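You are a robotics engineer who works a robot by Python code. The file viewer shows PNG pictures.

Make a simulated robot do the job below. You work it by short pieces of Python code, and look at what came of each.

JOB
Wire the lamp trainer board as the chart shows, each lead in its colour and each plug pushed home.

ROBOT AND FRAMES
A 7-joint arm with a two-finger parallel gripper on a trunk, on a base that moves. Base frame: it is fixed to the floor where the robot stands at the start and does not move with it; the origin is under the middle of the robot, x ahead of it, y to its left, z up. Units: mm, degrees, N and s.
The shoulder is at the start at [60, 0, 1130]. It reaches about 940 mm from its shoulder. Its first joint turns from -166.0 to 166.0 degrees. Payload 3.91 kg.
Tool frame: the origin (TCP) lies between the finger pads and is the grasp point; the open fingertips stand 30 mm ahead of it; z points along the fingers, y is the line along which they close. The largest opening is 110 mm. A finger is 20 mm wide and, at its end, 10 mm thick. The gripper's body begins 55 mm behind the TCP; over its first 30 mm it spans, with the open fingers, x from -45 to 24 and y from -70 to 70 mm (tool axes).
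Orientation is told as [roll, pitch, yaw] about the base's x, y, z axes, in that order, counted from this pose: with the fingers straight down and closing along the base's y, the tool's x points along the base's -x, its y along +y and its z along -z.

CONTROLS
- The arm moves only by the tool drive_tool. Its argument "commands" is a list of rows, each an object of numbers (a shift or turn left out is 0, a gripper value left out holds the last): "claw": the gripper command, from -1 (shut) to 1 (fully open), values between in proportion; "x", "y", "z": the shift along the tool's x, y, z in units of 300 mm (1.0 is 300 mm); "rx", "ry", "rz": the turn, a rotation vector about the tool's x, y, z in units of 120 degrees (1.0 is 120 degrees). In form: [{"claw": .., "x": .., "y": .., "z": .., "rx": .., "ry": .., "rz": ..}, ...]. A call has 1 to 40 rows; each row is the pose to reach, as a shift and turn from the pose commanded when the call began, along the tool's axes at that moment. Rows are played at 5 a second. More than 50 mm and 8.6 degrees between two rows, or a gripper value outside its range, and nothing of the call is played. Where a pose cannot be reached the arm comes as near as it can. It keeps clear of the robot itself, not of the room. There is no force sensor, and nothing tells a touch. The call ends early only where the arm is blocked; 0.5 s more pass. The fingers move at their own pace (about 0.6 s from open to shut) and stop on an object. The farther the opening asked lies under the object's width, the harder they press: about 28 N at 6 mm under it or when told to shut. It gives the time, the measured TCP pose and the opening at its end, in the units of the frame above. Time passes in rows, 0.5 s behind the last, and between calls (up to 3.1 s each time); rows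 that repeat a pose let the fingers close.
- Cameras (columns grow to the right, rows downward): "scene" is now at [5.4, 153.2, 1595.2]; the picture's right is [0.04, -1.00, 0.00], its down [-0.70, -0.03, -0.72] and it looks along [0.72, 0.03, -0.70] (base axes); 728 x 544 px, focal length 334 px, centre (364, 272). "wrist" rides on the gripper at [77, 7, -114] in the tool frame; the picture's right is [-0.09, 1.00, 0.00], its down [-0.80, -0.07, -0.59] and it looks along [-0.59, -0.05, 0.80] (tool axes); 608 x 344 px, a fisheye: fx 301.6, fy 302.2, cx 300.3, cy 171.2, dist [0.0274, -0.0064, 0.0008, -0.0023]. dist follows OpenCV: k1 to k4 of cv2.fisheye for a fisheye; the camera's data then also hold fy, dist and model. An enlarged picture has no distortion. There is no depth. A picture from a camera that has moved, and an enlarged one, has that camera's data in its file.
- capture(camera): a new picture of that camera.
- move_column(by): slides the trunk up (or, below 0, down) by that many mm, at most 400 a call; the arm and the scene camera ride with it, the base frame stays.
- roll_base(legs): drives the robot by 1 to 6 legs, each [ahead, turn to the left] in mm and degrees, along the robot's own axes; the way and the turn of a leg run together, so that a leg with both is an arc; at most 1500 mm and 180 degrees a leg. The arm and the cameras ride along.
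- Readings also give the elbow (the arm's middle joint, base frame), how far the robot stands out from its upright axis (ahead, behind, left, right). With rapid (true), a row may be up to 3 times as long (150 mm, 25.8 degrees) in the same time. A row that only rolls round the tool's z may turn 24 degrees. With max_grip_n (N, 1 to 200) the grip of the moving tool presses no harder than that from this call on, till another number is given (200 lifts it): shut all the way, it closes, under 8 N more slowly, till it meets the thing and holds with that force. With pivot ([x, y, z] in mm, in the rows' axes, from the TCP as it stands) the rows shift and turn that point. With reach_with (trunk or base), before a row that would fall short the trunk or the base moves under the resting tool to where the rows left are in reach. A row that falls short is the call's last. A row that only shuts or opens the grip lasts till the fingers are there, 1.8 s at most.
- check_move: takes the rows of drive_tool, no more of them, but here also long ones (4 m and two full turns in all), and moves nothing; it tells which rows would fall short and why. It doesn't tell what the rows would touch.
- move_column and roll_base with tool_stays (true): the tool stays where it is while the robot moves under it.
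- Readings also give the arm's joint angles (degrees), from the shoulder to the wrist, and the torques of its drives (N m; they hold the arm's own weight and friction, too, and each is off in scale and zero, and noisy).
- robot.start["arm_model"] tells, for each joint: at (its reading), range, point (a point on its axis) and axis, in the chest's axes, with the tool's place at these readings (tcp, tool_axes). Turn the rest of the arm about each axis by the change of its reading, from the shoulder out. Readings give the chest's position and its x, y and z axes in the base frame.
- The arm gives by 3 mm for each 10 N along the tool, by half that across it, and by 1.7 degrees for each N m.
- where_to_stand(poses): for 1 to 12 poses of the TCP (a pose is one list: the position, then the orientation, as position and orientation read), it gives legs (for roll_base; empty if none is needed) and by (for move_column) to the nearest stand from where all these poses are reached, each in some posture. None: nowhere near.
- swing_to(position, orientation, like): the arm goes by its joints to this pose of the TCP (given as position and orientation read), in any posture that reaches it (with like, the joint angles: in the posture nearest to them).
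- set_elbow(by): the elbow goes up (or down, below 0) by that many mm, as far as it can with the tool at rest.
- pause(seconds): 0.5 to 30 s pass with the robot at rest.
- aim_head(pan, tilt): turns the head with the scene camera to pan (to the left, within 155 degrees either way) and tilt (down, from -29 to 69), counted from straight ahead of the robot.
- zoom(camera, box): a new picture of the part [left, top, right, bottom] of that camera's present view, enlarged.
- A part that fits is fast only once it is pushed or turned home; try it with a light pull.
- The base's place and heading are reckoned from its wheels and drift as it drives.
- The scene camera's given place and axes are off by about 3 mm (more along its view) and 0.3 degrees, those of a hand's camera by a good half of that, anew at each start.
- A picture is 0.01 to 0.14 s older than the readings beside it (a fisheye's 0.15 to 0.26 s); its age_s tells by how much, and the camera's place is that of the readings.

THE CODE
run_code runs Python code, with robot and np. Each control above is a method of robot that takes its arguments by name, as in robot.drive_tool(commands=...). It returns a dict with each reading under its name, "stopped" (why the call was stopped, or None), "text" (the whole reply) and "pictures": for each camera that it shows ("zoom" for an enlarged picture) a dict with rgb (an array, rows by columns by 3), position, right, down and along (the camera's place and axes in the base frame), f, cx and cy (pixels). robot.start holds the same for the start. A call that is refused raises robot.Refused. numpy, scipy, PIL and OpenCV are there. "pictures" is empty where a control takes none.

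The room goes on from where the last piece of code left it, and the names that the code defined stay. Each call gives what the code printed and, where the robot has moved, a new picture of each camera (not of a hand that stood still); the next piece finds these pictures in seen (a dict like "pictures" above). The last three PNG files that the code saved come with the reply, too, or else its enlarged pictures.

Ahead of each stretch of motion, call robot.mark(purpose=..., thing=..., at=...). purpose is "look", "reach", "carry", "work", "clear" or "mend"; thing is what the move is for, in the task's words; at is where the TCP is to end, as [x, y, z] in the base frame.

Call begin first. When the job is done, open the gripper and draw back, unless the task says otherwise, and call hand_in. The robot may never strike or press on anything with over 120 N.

Request:
begin()

```text
The code runs in /workdir/runs/start0.
time_s: 0.0
position: [409.4, -42.2, 1218.7]
orientation: [0.0, 0.1, 0.0]
opening: 110.0
joint angles: [15.4, -4.0, 8.2, 114.6, 0.6, 69.4, -7.5]
joint torques: [0.17, -5.88, -0.27, -10.34, 0.09, -0.06, -0.11]
elbow: [73.0, 1.0, 1509.1]
trunk travel left (down, up): [-575.0, 35.0]
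robot x, y, heading: [-0.1, 0.1, -0.0]
stands out: [455.0, 250.0, 258.0, 258.0]
chest position: [-0.6, -0.6, 1130.3]
chest axes: [[1.0, 0.0, 0.0], [0.0, 1.0, -0.0001], [0.0, 0.0001, 1.0]]
head pan, tilt: [2.1, 44.2]
at 0 s; pictures: scene, wrist
```

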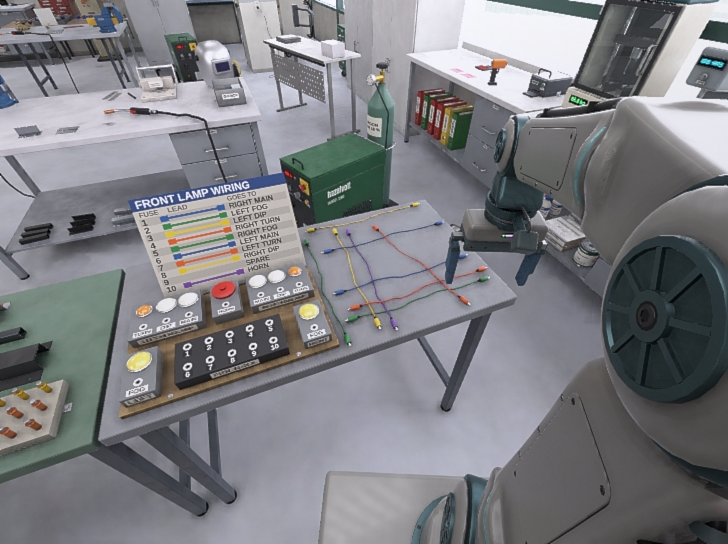

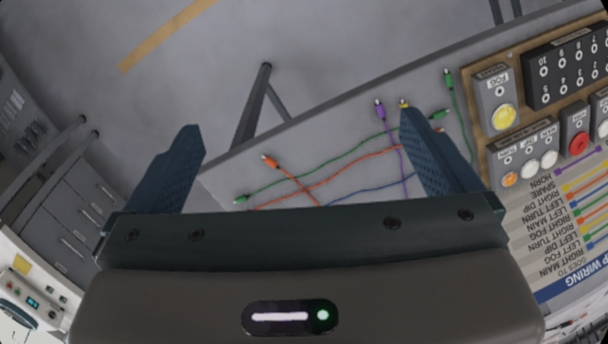

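```python
print(robot.start.keys())
print(robot.start['arm_model'])
print(robot.start['text'])
for k,v in robot.start['pictures'].items():
    print(k,{a:b for a,b in v.items() if a!='rgb'})
z1=robot.zoom(camera='scene',box=[120,165,320,295])
z2=robot.zoom(camera='scene',box=[110,255,350,425])
z3=robot.zoom(camera='scene',box=[290,190,520,360])
print(z1['text'])
print({a:b for a,b in z1['pictures']['zoom'].items() if a!='rgb'}, z1['pictures']['zoom']['rgb'].shape)
```

```text
dict_keys(['stopped', 'text', 'time_s', 'position', 'orientation', 'opening', 'joint angles', 'joint torques', 'elbow', 'trunk travel left (down, up)', 'robot x, y, heading', 'stands out', 'chest position', 'chest axes', 'head pan, tilt', 'pictures', 'arm_model'])
{'at': [15.45, -4.05, 8.17, 114.62, 0.61, 69.38, -7.48], 'range': [[-164.0, 164.0], [-84.0, 118.0], [-147.0, 147.0], [2.0, 147.0], [-164.0, 164.0], [-115.0, 115.0], [-172.0, 172.0]], 'point': [[60.0, -0.1, -159.9], [60.0, -0.1, 0.1], [52.2, 2.1, 113.8], [71.5, 2.3, 381.8], [188.7, -12.8, 377.7], [409.6, -41.9, 293.9], [409.6, -41.9, 223.9]], 'axis': [[0.0, 0.0001, -1.0], [0.2663, 0.9639, 0.0001], [-0.0681, 0.0187, 0.9975], [0.127, 0.9918, -0.01], [0.9279, -0.1224, -0.352], [0.1308, 0.9914, 0.0], [0.0001, -0.0001, -1.0]], 'slides': [False, False, False, False, False, False, False], 'tcp': [409.6, -41.9, 88.9], 'tool_axes': [[-1.0, 0.0006, -0.0001], [0.0006, 1.0, -0.0001], [0.0001, -0.0001, -1.0]]}
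time_s: 0.0
position: [409.4, -42.2, 1218.7]
orientation: [0.0, 0.1, 0.0]
opening: 110.0
joint angles: [15.4, -4.0, 8.2, 114.6, 0.6, 69.4, -7.5]
joint torques: [0.17, -5.88, -0.27, -10.34, 0.09, -0.06, -0.11]
elbow: [73.0, 1.0, 1509.1]
trunk travel left (down, up): [-575.0, 35.0]
robot x, y, heading: [-0.1, 0.1, -0.0]
stands out: [455.0, 250.0, 258.0, 258.0]
chest position: [-0.6, -0.6, 1130.3]
chest axes: [[1.0, 0.0, 0.0], [0.0, 1.0, -0.0001], [0.0, 0.0001, 1.0]]
head pan, tilt: [2.1, 44.2]
scene {'position': array([   5.4,  153.2, 1595.2]), 'right': array([ 3.720e-02, -9.993e-01,  1.000e-04]), 'down': array([-0.6965, -0.026 , -0.7171]), 'along': array([ 0.7166,  0.0266, -0.697 ]), 'f': 333.6, 'cx': 364.0, 'cy': 272.0, 'age_s': 0.044}
wrist {'position': array([ 331. ,  -35.7, 1334.3]), 'right': array([0.089 , 0.9961, 0.    ]), 'down': array([ 0.8007, -0.0716,  0.5949]), 'along': array([ 0.5925, -0.0529, -0.8038]), 'f': 301.6, 'cx': 300.3, 'cy': 171.2, 'fy': 302.2, 'dist': array([ 0.0274, -0.0064,  0.0008, -0.0023]), 'model': 'fisheye', 'age_s': 0.208}
3.64 times; it has an f, cx and cy of its own
{'position': array([   5.4,  153.2, 1595.2]), 'right': array([ 3.720e-02, -9.993e-01,  1.000e-04]), 'down': array([-0.6965, -0.026 , -0.7171]), 'along': array([ 0.7166,  0.0266, -0.697 ]), 'f': 1214.4, 'cx': 888.2, 'cy': 424.9, 'age_s': 0.044} (544, 728, 3)
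at 0 s; pictures: 002_zoom.png, 003_zoom.png, 004_zoom.png
```

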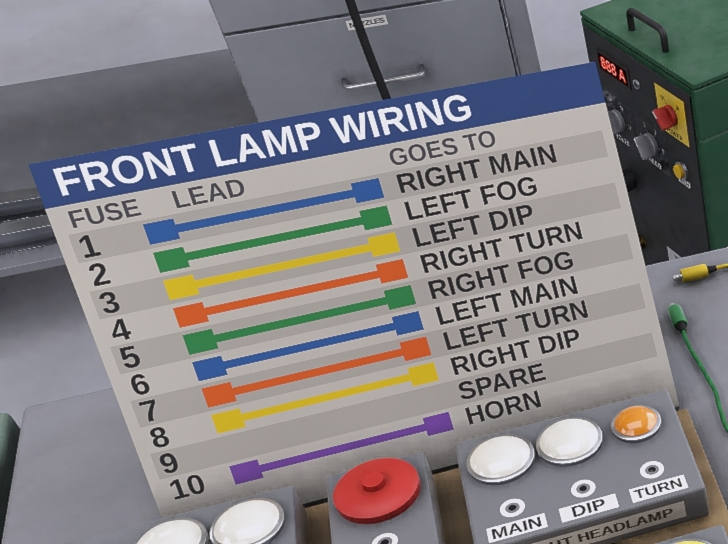

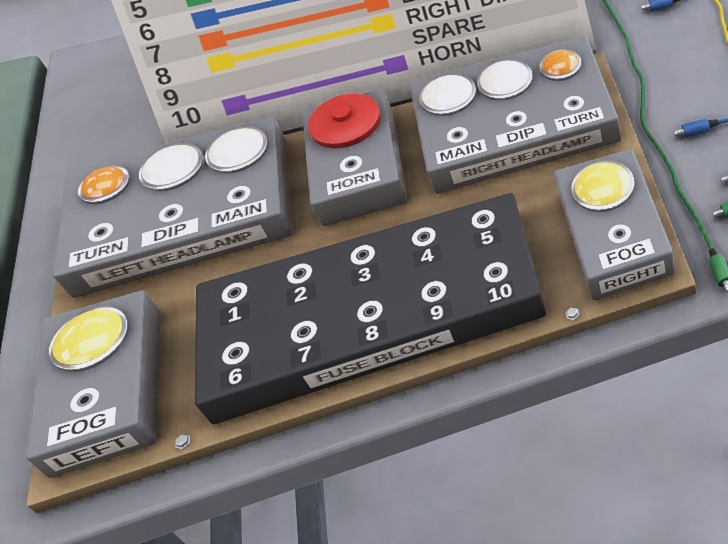

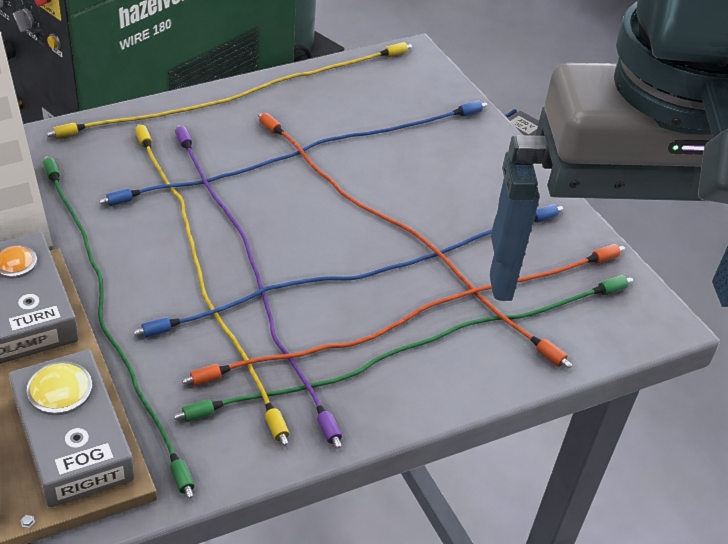

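```python
import cv2, pickle
from PIL import Image
z4=robot.zoom(camera='scene',box=[320,275,420,350])
z5=robot.zoom(camera='scene',box=[295,210,405,292])
z6=robot.zoom(camera='scene',box=[400,240,510,322])
```

```text
at 0 s; pictures: 005_zoom.png, 006_zoom.png, 007_zoom.png
```

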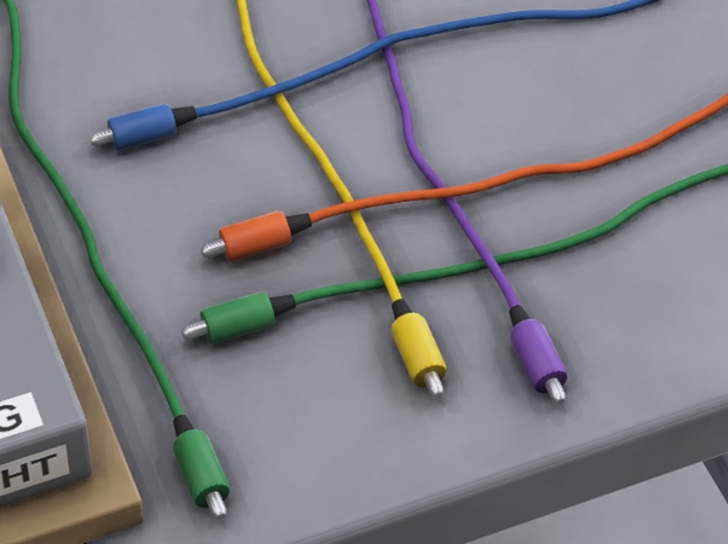

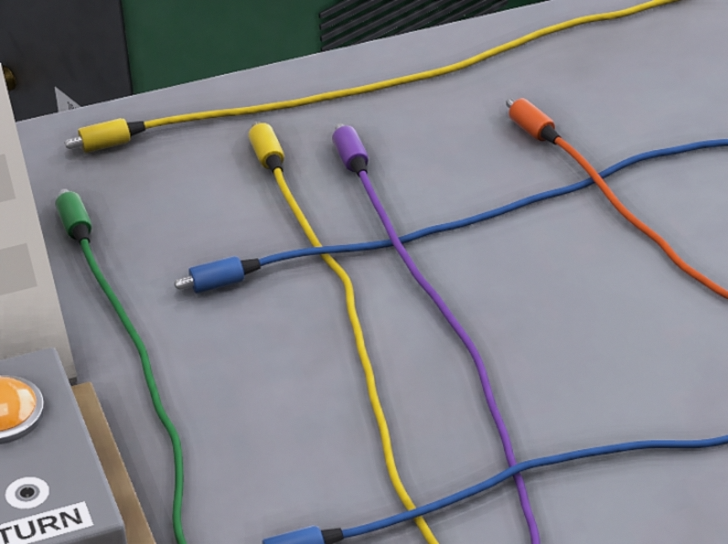

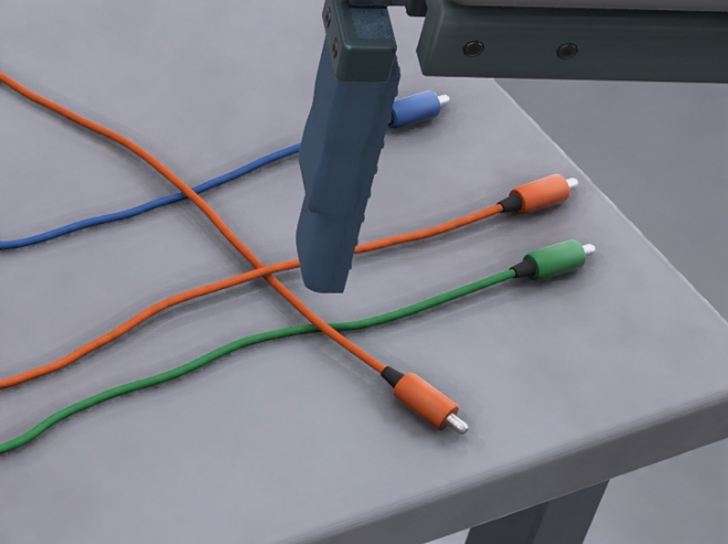

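```python
w1=robot.zoom(camera='wrist',box=[340,40,500,200])
w2=robot.zoom(camera='wrist',box=[450,10,608,200])
w3=robot.zoom(camera='wrist',box=[190,110,350,220])
for w in (w1,w2,w3):
    print(w['text'],{a:b for a,b in w['pictures']['zoom'].items() if a!='rgb'}, w['pictures']['zoom']['rgb'].shape)
```

```text
2.90 times; it has an f, cx and cy of its own {'position': array([ 331. ,  -35.7, 1334.3]), 'right': array([0.089 , 0.9961, 0.    ]), 'down': array([ 0.8007, -0.0716,  0.5949]), 'along': array([ 0.5925, -0.0529, -0.8038]), 'f': 874.1, 'cx': -116.1, 'cy': 492.8, 'age_s': 0.208} (608, 608, 3)
0.88 times; it has an f, cx and cy of its own {'position': array([ 331. ,  -35.7, 1334.3]), 'right': array([0.089 , 0.9961, 0.    ]), 'down': array([ 0.8007, -0.0716,  0.5949]), 'along': array([ 0.5925, -0.0529, -0.8038]), 'f': 265.4, 'cx': 38.7, 'cy': 568.9, 'age_s': 0.208} (608, 608, 3)
3.63 times; it has an f, cx and cy of its own {'position': array([ 331. ,  -35.7, 1334.3]), 'right': array([0.089 , 0.9961, 0.    ]), 'down': array([ 0.8007, -0.0716,  0.5949]), 'along': array([ 0.5925, -0.0529, -0.8038]), 'f': 1095.7, 'cx': 423.3, 'cy': 328.1, 'age_s': 0.208} (608, 608, 3)
at 0 s; pictures: 008_zoom.png, 009_zoom.png, 010_zoom.png
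```

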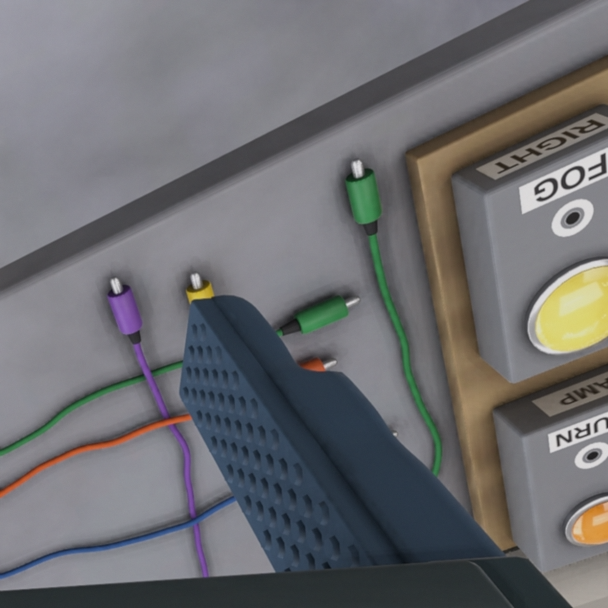

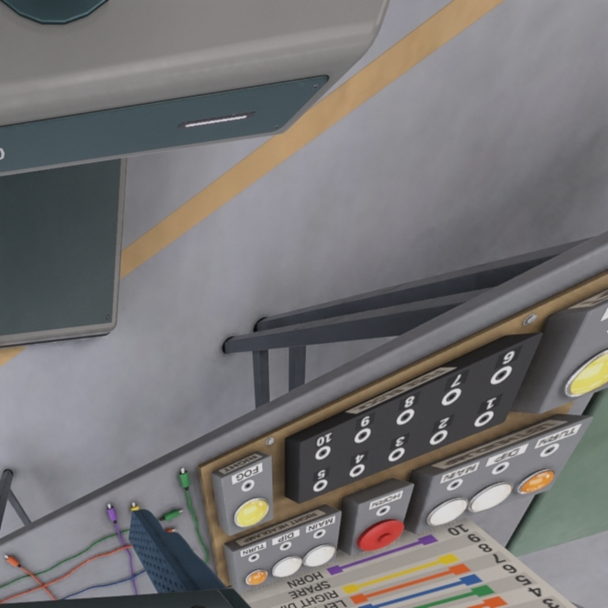

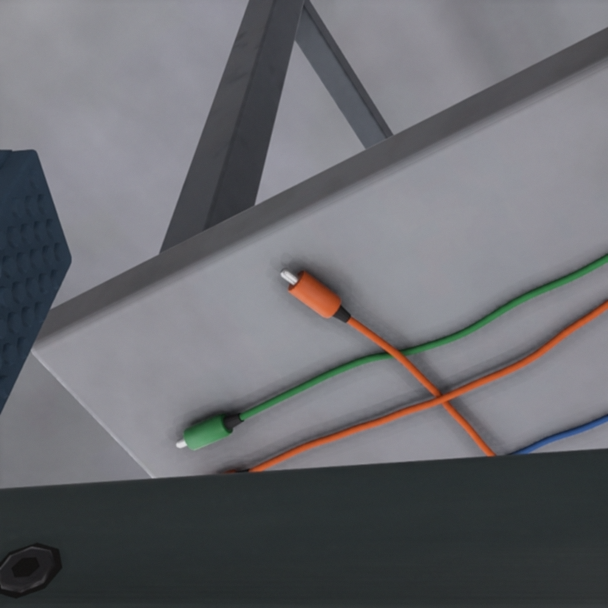

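```python
np.set_printoptions(precision=1,suppress=True,linewidth=160)
def ray(p,u,v):
    if p.get('model')=='fisheye':
        K=np.array([[p['f'],0,p['cx']],[0,p['fy'],p['cy']],[0,0,1.]])
        xd=(u-p['cx'])/p['f']; yd=(v-p['cy'])/p['fy']; td=np.hypot(xd,yd)
        th=td; k=p['dist']
        for _ in range(20):
            th=td/(1+k[0]*th**2+k[1]*th**4+k[2]*th**6+k[3]*th**8)
        s=np.sin(th)/max(td,1e-9)
        d=p['right']*xd*s+p['down']*yd*s+p['along']*np.cos(th)
    else:
        d=p['right']*(u-p['cx'])/p['f']+p['down']*(v-p['cy'])/p['f']+p['along']
    return np.array(p['position'],float),d/np.linalg.norm(d)
def proj(p,X):
    d=np.array(X,float)-p['position']
    x,y,z=d@p['right'],d@p['down'],d@p['along']
    if p.get('model')=='fisheye':
        r=np.hypot(x,y); th=np.arctan2(r,z); k=p['dist']
        td=th*(1+k[0]*th**2+k[1]*th**4+k[2]*th**6+k[3]*th**8)
        return np.array([p['cx']+p['f']*td*x/max(r,1e-9),p['cy']+p['fy']*td*y/max(r,1e-9)])
    return np.array([p['cx']+p['f']*x/z,p['cy']+p['f']*y/z])
def tri(*rays):
    A=np.zeros((3,3));b=np.zeros(3)
    for o,d in rays:
        M=np.eye(3)-np.outer(d,d);A+=M;b+=M@o
    X=np.linalg.solve(A,b)
    return X,[round(float(np.linalg.norm((np.eye(3)-np.outer(d,d))@(X-o))),1) for o,d in rays]
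def onz(p,u,v,z):
    o,d=ray(p,u,v); return o+d*(z-o[2])/d[2]
Z=lambda r:r['pictures']['zoom']
S2=Z(z2);S3=Z(z3);S4=Z(z4);S5=Z(z5);S6=Z(z6);W1=Z(w1);W2=Z(w2);W3=Z(w3)
pairs={'f1':((234,292),(484,418)),'f2':((299,273),(440,437)),'f3':((362,255),(398,454)),'f4':((423,236),(358,470)),'f5':((482,218),(320,485)),
'f6':((235,352),(501,374)),'f7':((303,331),(452,396)),'f8':((370,311),(406,416)),'f9':((433,291),(362,435)),'f10':((495,271),(322,453)),
'rfog':((619,233),(248,485)),'horn':((350,163),(374,511)),'lmain':((238,194),(454,485)),'ldip':((170,212),(500,468)),'lturn':((100,231),(549,450)),'rmain':((457,134),(311,536)),'rdip':((516,118),(283,547)),'rturn':((573,102),(255,558))}
for k,(a,b) in pairs.items():
    print(k,*tri(ray(S2,*a),ray(W2,*b)))
print('rfog',*tri(ray(S2,619,233),ray(W1,572,217)))
print('green tip',*tri(ray(S4,221,514),ray(W1,357,161)))
print('green neck',*tri(ray(S4,179,417),ray(W1,373,235)))
print('purple tip',*tri(ray(S4,560,400),ray(W1,114,279)))
print('purple neck',*tri(ray(S4,515,307),ray(W1,137,343)))
print('green2 tip',*tri(ray(S4,184,332),ray(W1,359,300)))
print('green2 neck',*tri(ray(S4,295,299),ray(W1,279,332)))
print('or tip',*tri(ray(S6,467,429),ray(W3,281,272)))
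print('or neck',*tri(ray(S6,384,371),ray(W3,350,319)))
print('g tip',*tri(ray(S6,595,247),ray(W3,177,445)))
print('g neck',*tri(ray(S6,513,272),ray(W3,242,417)))
print('corner',*tri(ray(S3,718,342),ray(W3,32,350)))
```

```text
f1 [441.8 598.1 899.9] [2.2, 2.2]
f2 [461.9 552.9 900.8] [1.3, 1.3]
f3 [481.8 507.9 900.4] [1.1, 1.1]
f4 [502.7 463.1 899.4] [1.6, 1.6]
f5 [524.4 418.8 896.8] [2.2, 2.2]
f6 [388.8 574.5 900.1] [2.6, 2.6]
f7 [409.  529.8 900.2] [2.1, 2.1]
f8 [428.8 483.7 900.3] [1.8, 1.8]
f9 [450.4 440.3 897.3] [2.2, 2.2]
f10 [472.  395.3 896.3] [2.1, 2.1]
rfog [513.7 299.4 896.4] [2.0, 2.0]
horn [591.7 560.2 881.8] [3.5, 3.5]
lmain [542.8 638.4 897.8] [1.1, 1.1]
ldip [519.7 687.3 899.1] [1.6, 1.6]
lturn [497.2 736.4 899.6] [1.9, 1.9]
rmain [636.5 474.1 878.2] [1.5, 1.5]
rdip [649.1 418.5 889.9] [0.9, 0.9]
rturn [664.4 365.7 898.5] [0.6, 0.6]
rfog [514.3 299.6 895.6] [2.0, 2.0]
green tip [490.1 205.9 852.8] [1.9, 1.9]
green neck [532.7 224.6 851.4] [1.5, 1.5]
purple tip [548.4  82.1 847.1] [2.1, 2.1]
purple neck [590.9  98.5 848.3] [1.9, 1.9]
green2 tip [572.3 226.  851.1] [1.4, 1.4]
green2 neck [591.2 184.  848.6] [2.0, 2.0]
or tip [ 654.  -139.8  838.6] [2.9, 2.9]
or neck [ 688.7 -107.7  837.8] [1.8, 1.8]
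g tip [ 785.4 -229.7  825.4] [2.5, 2.5]
g neck [ 763.5 -184.1  828.5] [2.3, 2.3]
corner [ 696.7 -291.   832.7] [4.2, 4.2]
at 0 s; pictures: none, as the robot has not moved
```

```python
def projv(p,X):
    d=X-p['position']
    x,y,z=d@p['right'],d@p['down'],d@p['along']
    if p.get('model')=='fisheye':
        r=np.maximum(np.hypot(x,y),1e-9); th=np.arctan2(r,z); k=p['dist']
        td=th*(1+k[0]*th**2+k[1]*th**4+k[2]*th**6+k[3]*th**8)
        return p['cx']+p['f']*td*x/r,p['cy']+p['fy']*td*y/r
    z=np.where(z>1,z,1e-6)
    return p['cx']+p['f']*x/z,p['cy']+p['f']*y/z
def topview(pics,z,org,ang,arange,lrange,s=1.0,grid=50):
    A=np.array([np.cos(np.radians(ang)),np.sin(np.radians(ang)),0]);L=np.array([-A[1],A[0],0])
    a=np.arange(arange[1],arange[0],-1/s);l=np.arange(lrange[1],lrange[0],-1/s)
    ll,aa=np.meshgrid(l,a)
    X=np.array([org[0],org[1],z])+aa[...,None]*A+ll[...,None]*L
    out=np.zeros(X.shape,np.uint8)
    for p in pics:
        u,v=projv(p,X);h,w=p['rgb'].shape[:2]
        m=(u>=1)&(u<w-1)&(v>=1)&(v<h-1)
        im=cv2.remap(np.ascontiguousarray(p['rgb']),(u-0.5).astype(np.float32),(v-0.5).astype(np.float32),cv2.INTER_CUBIC)
        out[m]=im[m]
    if grid:
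        for g in np.arange(np.ceil(arange[0]/grid)*grid,arange[1],grid):
            y=int((arange[1]-g)*s);cv2.line(out,(0,y),(12,y),(255,255,0),1);cv2.putText(out,str(int(g)),(14,y+4),0,0.38,(255,255,0),1)
            for g2 in np.arange(np.ceil(lrange[0]/grid)*grid,lrange[1],grid):
                cv2.circle(out,(int((lrange[1]-g2)*s),y),1,(255,255,0),-1)
        for g in np.arange(np.ceil(lrange[0]/grid)*grid,lrange[1],grid):
            x=int((lrange[1]-g)*s);cv2.line(out,(x,0),(x,10),(255,255,0),1);cv2.putText(out,str(int(g)),(x-14,22),0,0.38,(255,255,0),1)
    return out
def save(im,n): Image.fromarray(im).save(n)
S0=robot.start['pictures']['scene']
tv=topview([S0,S2,S3,S4,S5,S6],848,(0,0),24.5,(400,1150),(-650,750),1.0)
save(tv,'top.png')
z7=robot.zoom(camera='scene',box=[425,265,470,299])
z8=robot.zoom(camera='scene',box=[355,292,400,326])
save(np.hstack([Z(z7)['rgb'],Z(z8)['rgb']]),'cr.png')
```

```text
at 0 s; pictures: top.png, cr.png
```

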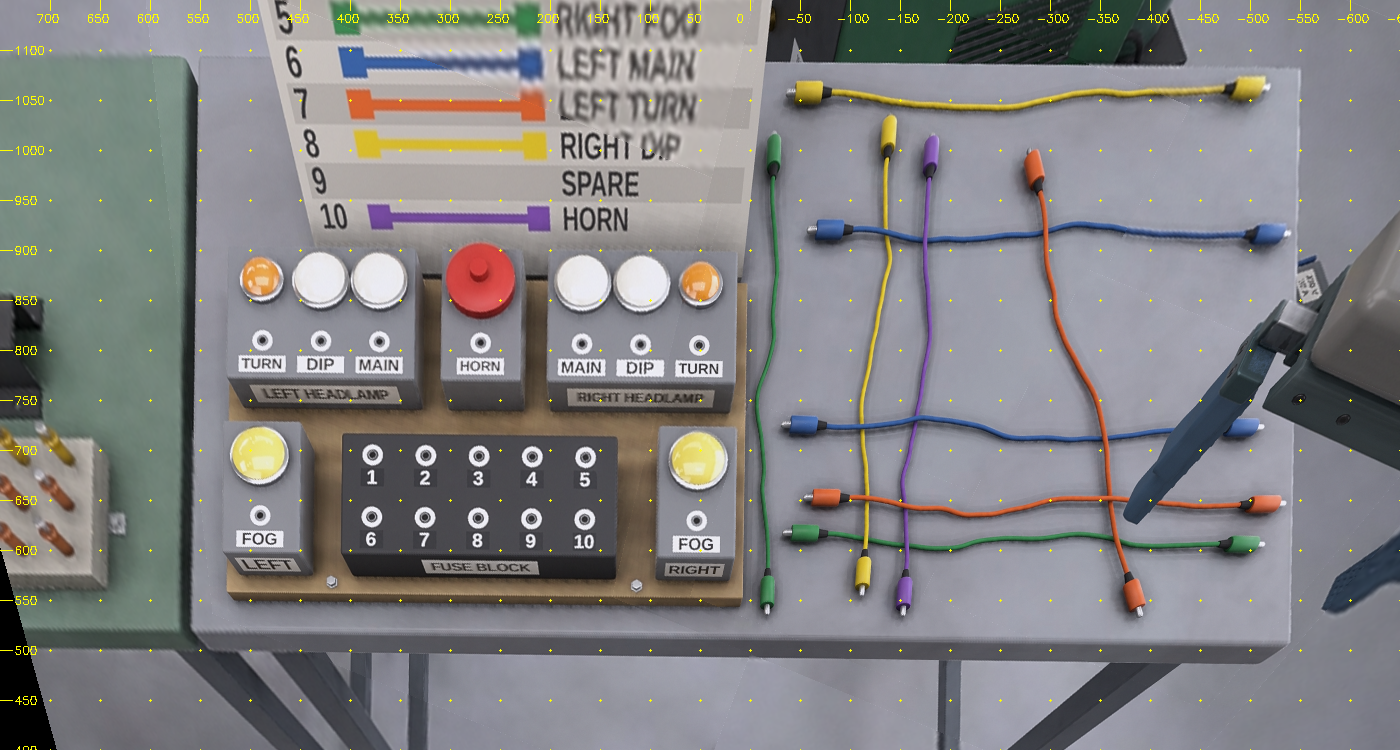

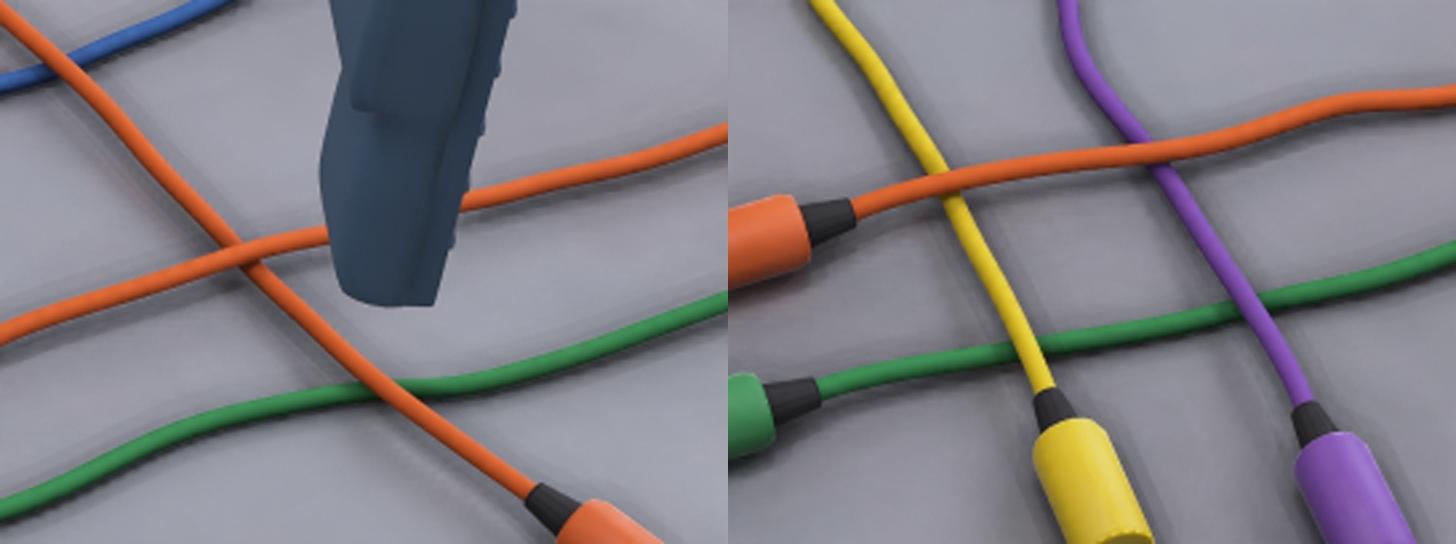

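```python
from scipy.spatial.transform import Rotation as Rot, Slerp
from scipy.optimize import least_squares
AM=robot.start['arm_model']
Q0=np.array(AM['at']);AX=np.array(AM['axis']);AX/=np.linalg.norm(AX,axis=1)[:,None];PT=np.array(AM['point']);RNG=np.array(AM['range'])
T0=np.array(AM['tcp']);R0=Rot.from_matrix(np.array(AM['tool_axes']).T).as_matrix()
def rotm(a,t):
    K=np.array([[0,-a[2],a[1]],[a[2],0,-a[0]],[-a[1],a[0],0]]);return np.eye(3)+np.sin(t)*K+(1-np.cos(t))*K@K
def fk(q,full=False):
    R=np.eye(3);t=np.zeros(3);ps=[];ax=[]
    for i in range(7):
        ps.append(R@PT[i]+t);ax.append(R@AX[i])
        Ri=rotm(AX[i],np.radians(q[i]-Q0[i]));t=t+R@(PT[i]-Ri@PT[i]);R=R@Ri
    if full:return R@T0+t,R@R0,np.array(ps),np.array(ax)
    return R@T0+t,R@R0
def ik(p,R,q,it=80,pref=None):
    q=np.array(q,float)
    for k in range(it):
        P,Rm,ps,ax=fk(q,True)
        e=np.r_[p-P,200*Rot.from_matrix(R@Rm.T).as_rotvec()]
        J=np.vstack([np.cross(ax,P-ps).T,200*ax.T])
        Ji=J.T@np.linalg.inv(J@J.T+25*np.eye(6))
        mid=RNG.mean(1);hw=(RNG[:,1]-RNG[:,0])/2
        g=-((q-mid)/hw)**5*0.15
        g[2]-=0.03*np.radians(q[2])
        dq=Ji@e+(np.eye(7)-Ji@J)@g*(k<it-15)
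        m=np.abs(dq).max()
        if m>0.25:dq*=0.25/m
        q=np.clip(q+np.degrees(dq),RNG[:,0],RNG[:,1])
    P,Rm=fk(q)
    return q,np.linalg.norm(P-p)+200*np.linalg.norm(Rot.from_matrix(R@Rm.T).as_rotvec())
RD=np.diag([-1.,1,-1])
def ori2R(o): return Rot.from_euler('xyz',o,degrees=True).as_matrix()@RD
def R2ori(R): return Rot.from_matrix(R@RD).as_euler('xyz',degrees=True)
UZ=np.array([0,0,1.])
def hdir(d): return np.array([np.cos(np.radians(d)),np.sin(np.radians(d)),0])
def Rpick(pinaz,al):
    p=hdir(pinaz);a=np.radians(al);z=np.sin(a)*p-np.cos(a)*UZ;x=np.cos(a)*p+np.sin(a)*UZ
    return np.column_stack([x,np.cross(z,x),z])
def Rins(az,al):
    # az: heading in which the fingers point
    h=hdir(az);a=np.radians(al);z=np.cos(a)*h-np.sin(a)*UZ;x=-np.sin(a)*h-np.cos(a)*UZ
    return np.column_stack([x,np.cross(z,x),z])
# table frame (a,l); base at (ba,bl), heading 0
def test(ba,bl,cz,P,R):
    best=None
    p=np.array(P)-[ba,bl,cz]
    w=p-205*R[:,2];j1=-np.degrees(np.arctan2(w[1],w[0]-60))
    for j7 in(-120,0,120):
        q,e=ik(p,R,[j1,30,0,90,0,50,j7],60)
        m=np.min(np.minimum(q-RNG[:,0],RNG[:,1]-q))
        sc=(e>2)*1000+e-m+0.1*abs(q[2])
        if best is None or sc<best[0]:best=(sc,q,e,m)
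    return best[1:]
picks={'O2l':(653,-75,90),'O2r':(647,-515,-90),'O1n':(557,-385,190),'B1l':(726,-53,90),'B1r':(723,-490,-90),'Pn':(560,-154,180),'B2l':(920,-80,90),'Y1n':(577,-113,180),'G2l':(617,-55,90),'G1n':(560,-18,180),'Y2l':(1058,-60,90),'Y2r':(1062,-495,-90),'2nd':(640,-200,-90),'2ndb':(620,170,-90)}
ins={'lturn':(755,467),'lfog':(592,465),'f8':(592,262),'rfog':(592,58),'rturn':(755,57)}
for ba,bl in((200,0),(260,-50)):
    print(ba,bl)
    for k,(a,l,az) in picks.items():
        R=Rpick(az,50);q,e,m=test(ba,bl,1130,np.array([a,l,853])-22*R[:,2],R);print(k,q,round(e,1),round(m))
    for k,(a,l) in ins.items():
        for az in(0,60):
            R=Rins(az,50);q,e,m=test(ba,bl,1130,np.array([a,l,915])-22*R[:,2],R);print(k,az,q,round(e,1),round(m))
z9=robot.zoom(camera='scene',box=[420,160,600,295])
```

```text
200 0
O2l [ 38.2  54.2   7.2 109.6  42.9  56.4  20.3] 0.0 37
O2r [  26.7   59.4  -19.6   99.  -105.7   24.6  -21.8] 0.0 48
O1n [ 24.1  65.7 -20.5  81.7 -17.8  70.8 -37.4] 0.0 44
B1l [31.6 57.7  7.5 98.4 44.5 59.5 28.3] 0.0 49
B1r [ 23.2  62.4 -16.2  88.6 -83.7  28.7 -41.7] 0.0 56
Pn [ 15.9  56.   -2.8 102.7 -12.5  70.   -8.8] 0.0 44
B2l [26.3 84.6 18.3 34.9 27.7 82.7 59.8] 0.0 32
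Y1n [ 11.4  56.4  -2.1 101.6  -8.9  71.4  -6.6] 0.0 44
G2l [ 39.2  52.1   7.6 117.5  45.2  52.2  15.4] 0.0 29
G1n [  1.9  54.4  -0.3 107.7  -1.5  67.8  -1. ] 0.0 39
Y2l [20.1 91.8 25.  16.3 17.5 86.2 70. ] 120.3 14
Y2r [ 22.5  95.7 -18.8   4.8 -24.   63.3 -98.3] 161.7 3
2nd [-11.5  51.9 -17.1 125.4 -83.7  36.9  -6.9] 0.0 22
2ndb [-48.2  56.2  -5.8 102.8 -32.8  63.6 -20.3] 0.0 44
lturn 0 [-64.5  54.3 -17.3  86.3 -48.7  25.3  99.1] 0.0 61
lturn 60 [-26.3  50.1  17.7  96.3 -64.8  -3.6  39.2] 0.0 51
lfog 0 [-89.   48.4 -27.5 105.5 -48.7  23.7 116.4] 0.0 42
lfog 60 [-45.5  39.1   8.4 120.5  -3.2 -18.9  -6.5] 0.0 26
f8 0 [-58.9  32.6  -4.7 139.6  62.4 -33.7  -9.1] 0.0 7
f8 60 [-42.3  32.3 -15.8 144.6 -41.5 -41.7  14.1] 0.0 2
rfog 0 [ 17.   30.5  34.5 147.   27.1 -53.5 -17.6] 188.8 0
rfog 60 [  -7.8   33.   -24.1  147.   103.5   52.3 -172. ] 20.2 0
rturn 0 [-17.9  34.5  -9.7 133.9   4.6 -27.5   7. ] 0.0 13
rturn 60 [  44.    48.4   42.6  120.3   43.    11.9 -117.2] 0.0 27
260 -50
O2l [ 38.5  50.7   8.5 124.2  49.4  48.   10.9] 0.0 23
O2r [  32.3   53.1  -11.1  114.9 -122.6   35.6   -7.3] 0.0 32
O1n [ 32.1  57.   -6.1 100.3 -32.5  64.7 -21.7] 0.0 47
B1l [ 30.9  53.1   8.7 114.   51.3  51.2  19.3] 0.0 33
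B1r [  17.5   57.3  -20.1  106.  -101.6   27.8  -18.1] 0.0 41
Pn [ 12.5  51.9  -1.9 117.  -10.8  60.6  -4.6] 0.0 30
B2l [23.  69.3  7.7 68.2 42.6 69.2 45.5] 0.0 46
Y1n [  7.4  52.3  -1.1 115.4  -6.3  62.2  -2.9] 0.0 32
G2l [ 40.   49.8   9.5 131.3  52.9  43.6   4.9] 0.0 16
G1n [ -3.9  51.3   0.6 119.2   3.5  59.4   1.3] 0.0 28
Y2l [18.9 90.2 26.1 22.2 19.9 82.5 69.4] 45.8 20
Y2r [ 19.6  95.8 -21.    7.5 -26.4  63.9 -94.4] 78.1 6
2nd [-20.9  51.  -17.3 135.6 -84.4  36.1   5. ] 0.0 11
2ndb [-56.4  55.9  -4.7 103.4 -26.6  65.9 -16.6] 0.0 44
lturn 0 [-71.1  55.2 -16.1  83.9 -46.3  31.4 101.9] 0.0 63
lturn 60 [-47.1  47.6   0.1  98.5 -56.8  -9.7  46.5] 0.0 49
lfog 0 [-92.   49.7 -21.7  99.  -45.   33.1 117. ] 0.0 48
lfog 60 [-65.3  39.5  -2.9 118.5   1.8 -18.    1.8] 0.0 28
f8 0 [-112.3   47.5  -50.5  137.  -123.5    4.7 -160.4] 0.0 10
f8 60 [-27.3  31.8  16.8 147.   -8.  -36.7 -13.3] 12.9 0
rfog 0 [   5.8   30.4   45.2  147.  -135.2   61.6  168.1] 251.0 0
rfog 60 [ -44.2   40.4  -50.4  147.   114.7   70.6 -172. ] 151.0 0
rturn 0 [-39.3  33.8 -20.7 141.9   9.4 -31.   16. ] 0.0 5
rturn 60 [ 18.3  35.9  17.2 132.4 -79.5 -26.4  16.7] 0.0 15
at 0 s; pictures: 013_zoom.png
```

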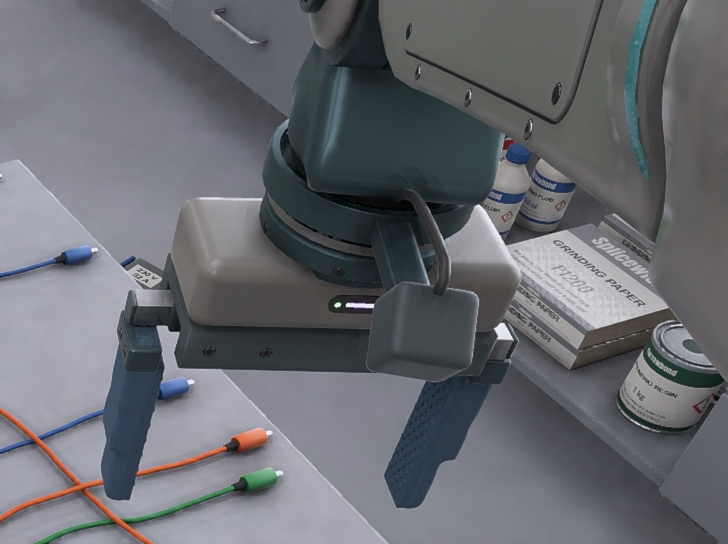

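```python
st=robot.start
P0=np.array(st['position']);Rt=ori2R(st['orientation'])
def planeview(p,org,ex,ey,xr,yr,s=8,grid=5):
    xs=np.arange(xr[0],xr[1],1/s);ys=np.arange(yr[0],yr[1],1/s)
    xx,yy=np.meshgrid(xs,ys);X=org+xx[...,None]*ex+yy[...,None]*ey
    u,v=projv(p,X)
    im=cv2.remap(np.ascontiguousarray(p['rgb']),(u-0.5).astype(np.float32),(v-0.5).astype(np.float32),cv2.INTER_CUBIC)
    im=im.copy()
    if grid:
      for gx in np.arange(np.ceil(xr[0]/grid)*grid,xr[1],grid):
        for gy in np.arange(np.ceil(yr[0]/grid)*grid,yr[1],grid):
            cv2.circle(im,(int((gx-xr[0])*s),int((gy-yr[0])*s)),2 if (gx==0 or gy==0) else 1,(255,0,0) if (gx==0 or gy==0) else (255,255,0),-1)
    return im
wl=Z(robot.zoom(camera='wrist',box=[110,105,230,225]));wr=Z(robot.zoom(camera='wrist',box=[385,95,505,215]))
a=planeview(wl,P0-55*Rt[:,1],Rt[:,0],Rt[:,2],(-30,30),(-30,45));b=planeview(wr,P0+55*Rt[:,1],Rt[:,0],Rt[:,2],(-30,30),(-30,45))
g=lambda im:(255*(im/255.)**0.6).astype(np.uint8)
save(np.hstack([g(a),g(b)]),'fing.png');save(np.hstack([g(wl['rgb']),g(wr['rgb'])]),'fing2.png')
W0=st['pictures']['wrist']
print(Rt.T@(W0['position']-P0),[np.round(Rt.T@W0[k],4).tolist() for k in('right','down','along')])
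```

```text
[  78.6    6.5 -115.5] [[-0.089, 0.9961, -0.0002], [-0.7997, -0.0716, -0.5963], [-0.5939, -0.0529, 0.8028]]
at 0 s; pictures: fing.png, fing2.png
```

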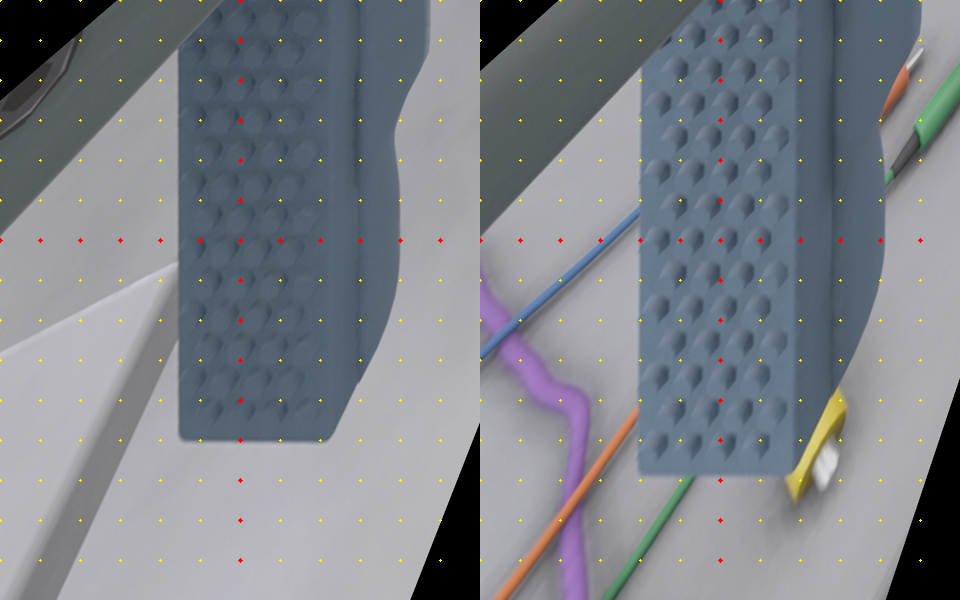

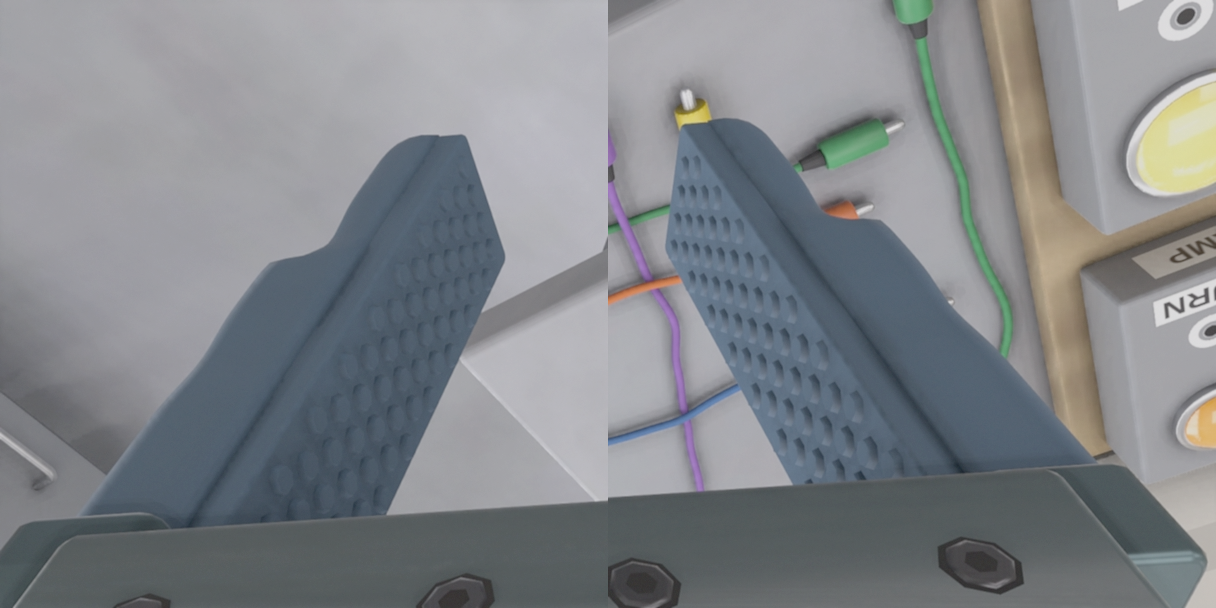

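```python
zf=Z(robot.zoom(camera='scene',box=[435,205,555,295]))
HIST=[dict(tag='start',r=st,zooms=dict(S2=S2,S3=S3,S4=S4,S5=S5,S6=S6,W1=W1,W2=W2,W3=W3,wl=wl,wr=wr,zf=zf))]
robot.mark(purpose='reach',thing='orange lead',at=[510,160,1219])
r=robot.roll_base(legs=[[140,24.5]])
print(r['text'])
```

```text
time_s: 1.9
position: [530.2, 159.5, 1218.8]
orientation: [0.1, 0.1, 23.8]
opening: 110.0
joint angles: [15.5, -4.0, 8.1, 114.6, 0.6, 69.4, -7.6]
joint torques: [0.51, -5.97, -0.43, -10.32, 0.06, -0.12, -0.06]
elbow: [202.5, 60.9, 1513.7]
trunk travel left (down, up): [-575.0, 35.0]
robot x, y, heading: [138.0, 32.4, 23.6]
stands out: [455.0, 250.0, 258.0, 258.0]
chest position: [138.1, 30.8, 1130.1]
chest axes: [[0.9141, 0.4055, -0.0004], [-0.4055, 0.9141, -0.0001], [0.0003, 0.0003, 1.0]]
head pan, tilt: [2.1, 44.2]
at 2 s; pictures: scene, wrist, 016_zoom.png
```

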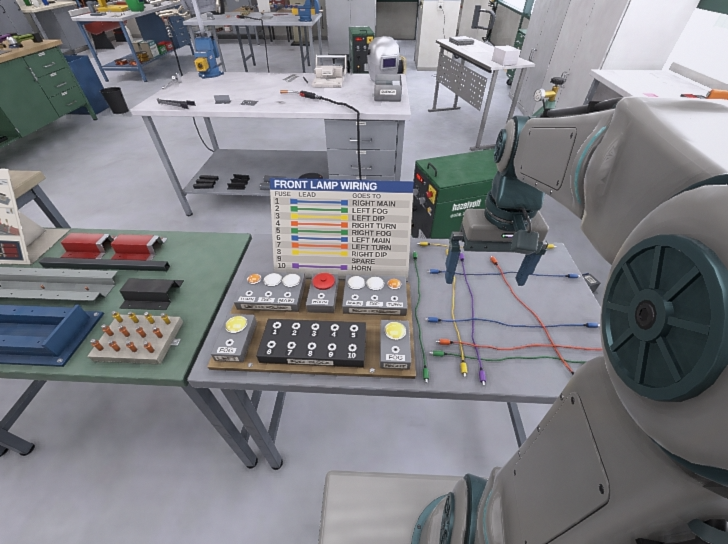

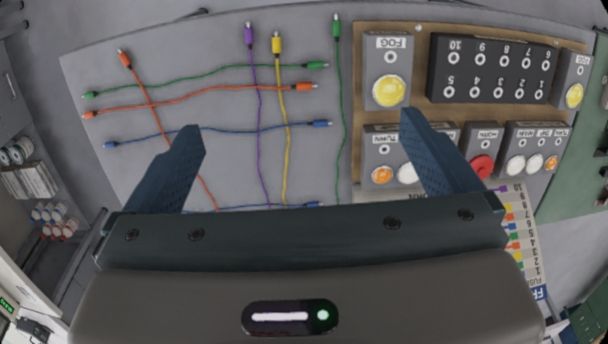

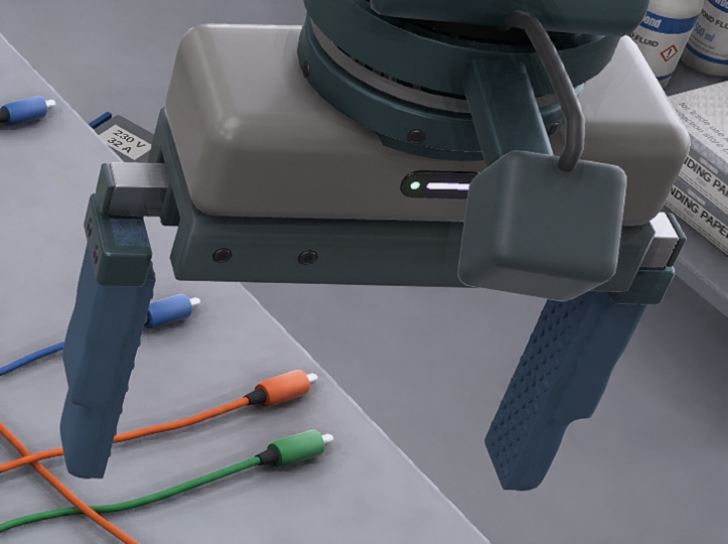

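```python
rA=r
SA=seen['scene'];WA=seen['wrist']
for p in(SA,WA):print({a:(np.round(b,4).tolist() if not isinstance(b,str) else b) for a,b in p.items() if a!='rgb'})
def zbox(cam,c,w):
    W,H=(728,544) if cam=='scene' else (608,344)
    h=w*544/728 if cam=='scene' else w
    l=min(max(c[0]-w/2,0),W-w);t=min(max(c[1]-h/2,0),H-h)
    return Z(robot.zoom(camera=cam,box=[int(round(l)),int(round(t)),int(round(l+w)),int(round(t+h))]))
A1=zbox('scene',(270,325),124);A2=zbox('scene',(360,325),124);A3=zbox('scene',(465,345),124)
B1=zbox('wrist',(400,100),130);B2=zbox('wrist',(495,105),110);B3=zbox('wrist',(290,70),130);B4=zbox('wrist',(130,100),130)
save(np.hstack([A1['rgb'],A2['rgb']]),'a.png');save(np.hstack([B1['rgb'],B2['rgb']]),'b.png');save(np.hstack([B3['rgb'],B4['rgb']]),'c.png')
```

```text
{'position': [81.3, 172.6, 1595.1], 'right': [0.4392, -0.8984, 0.0001], 'down': [-0.6264, -0.3063, -0.7168], 'along': [0.644, 0.3148, -0.6973], 'f': 333.6, 'cx': 364.0, 'cy': 272.0, 'age_s': 0.042}
{'position': [457.0, 132.8, 1333.1], 'right': [-0.3218, 0.9468, 0.0], 'down': [0.7606, 0.2585, 0.5955], 'along': [0.5638, 0.1916, -0.8034], 'f': 301.6, 'cx': 300.3, 'cy': 171.2, 'fy': 302.2, 'dist': [0.0274, -0.0064, 0.0008, -0.0023], 'model': 'fisheye', 'age_s': 0.206}
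at 2 s; pictures: a.png, b.png, c.png
```

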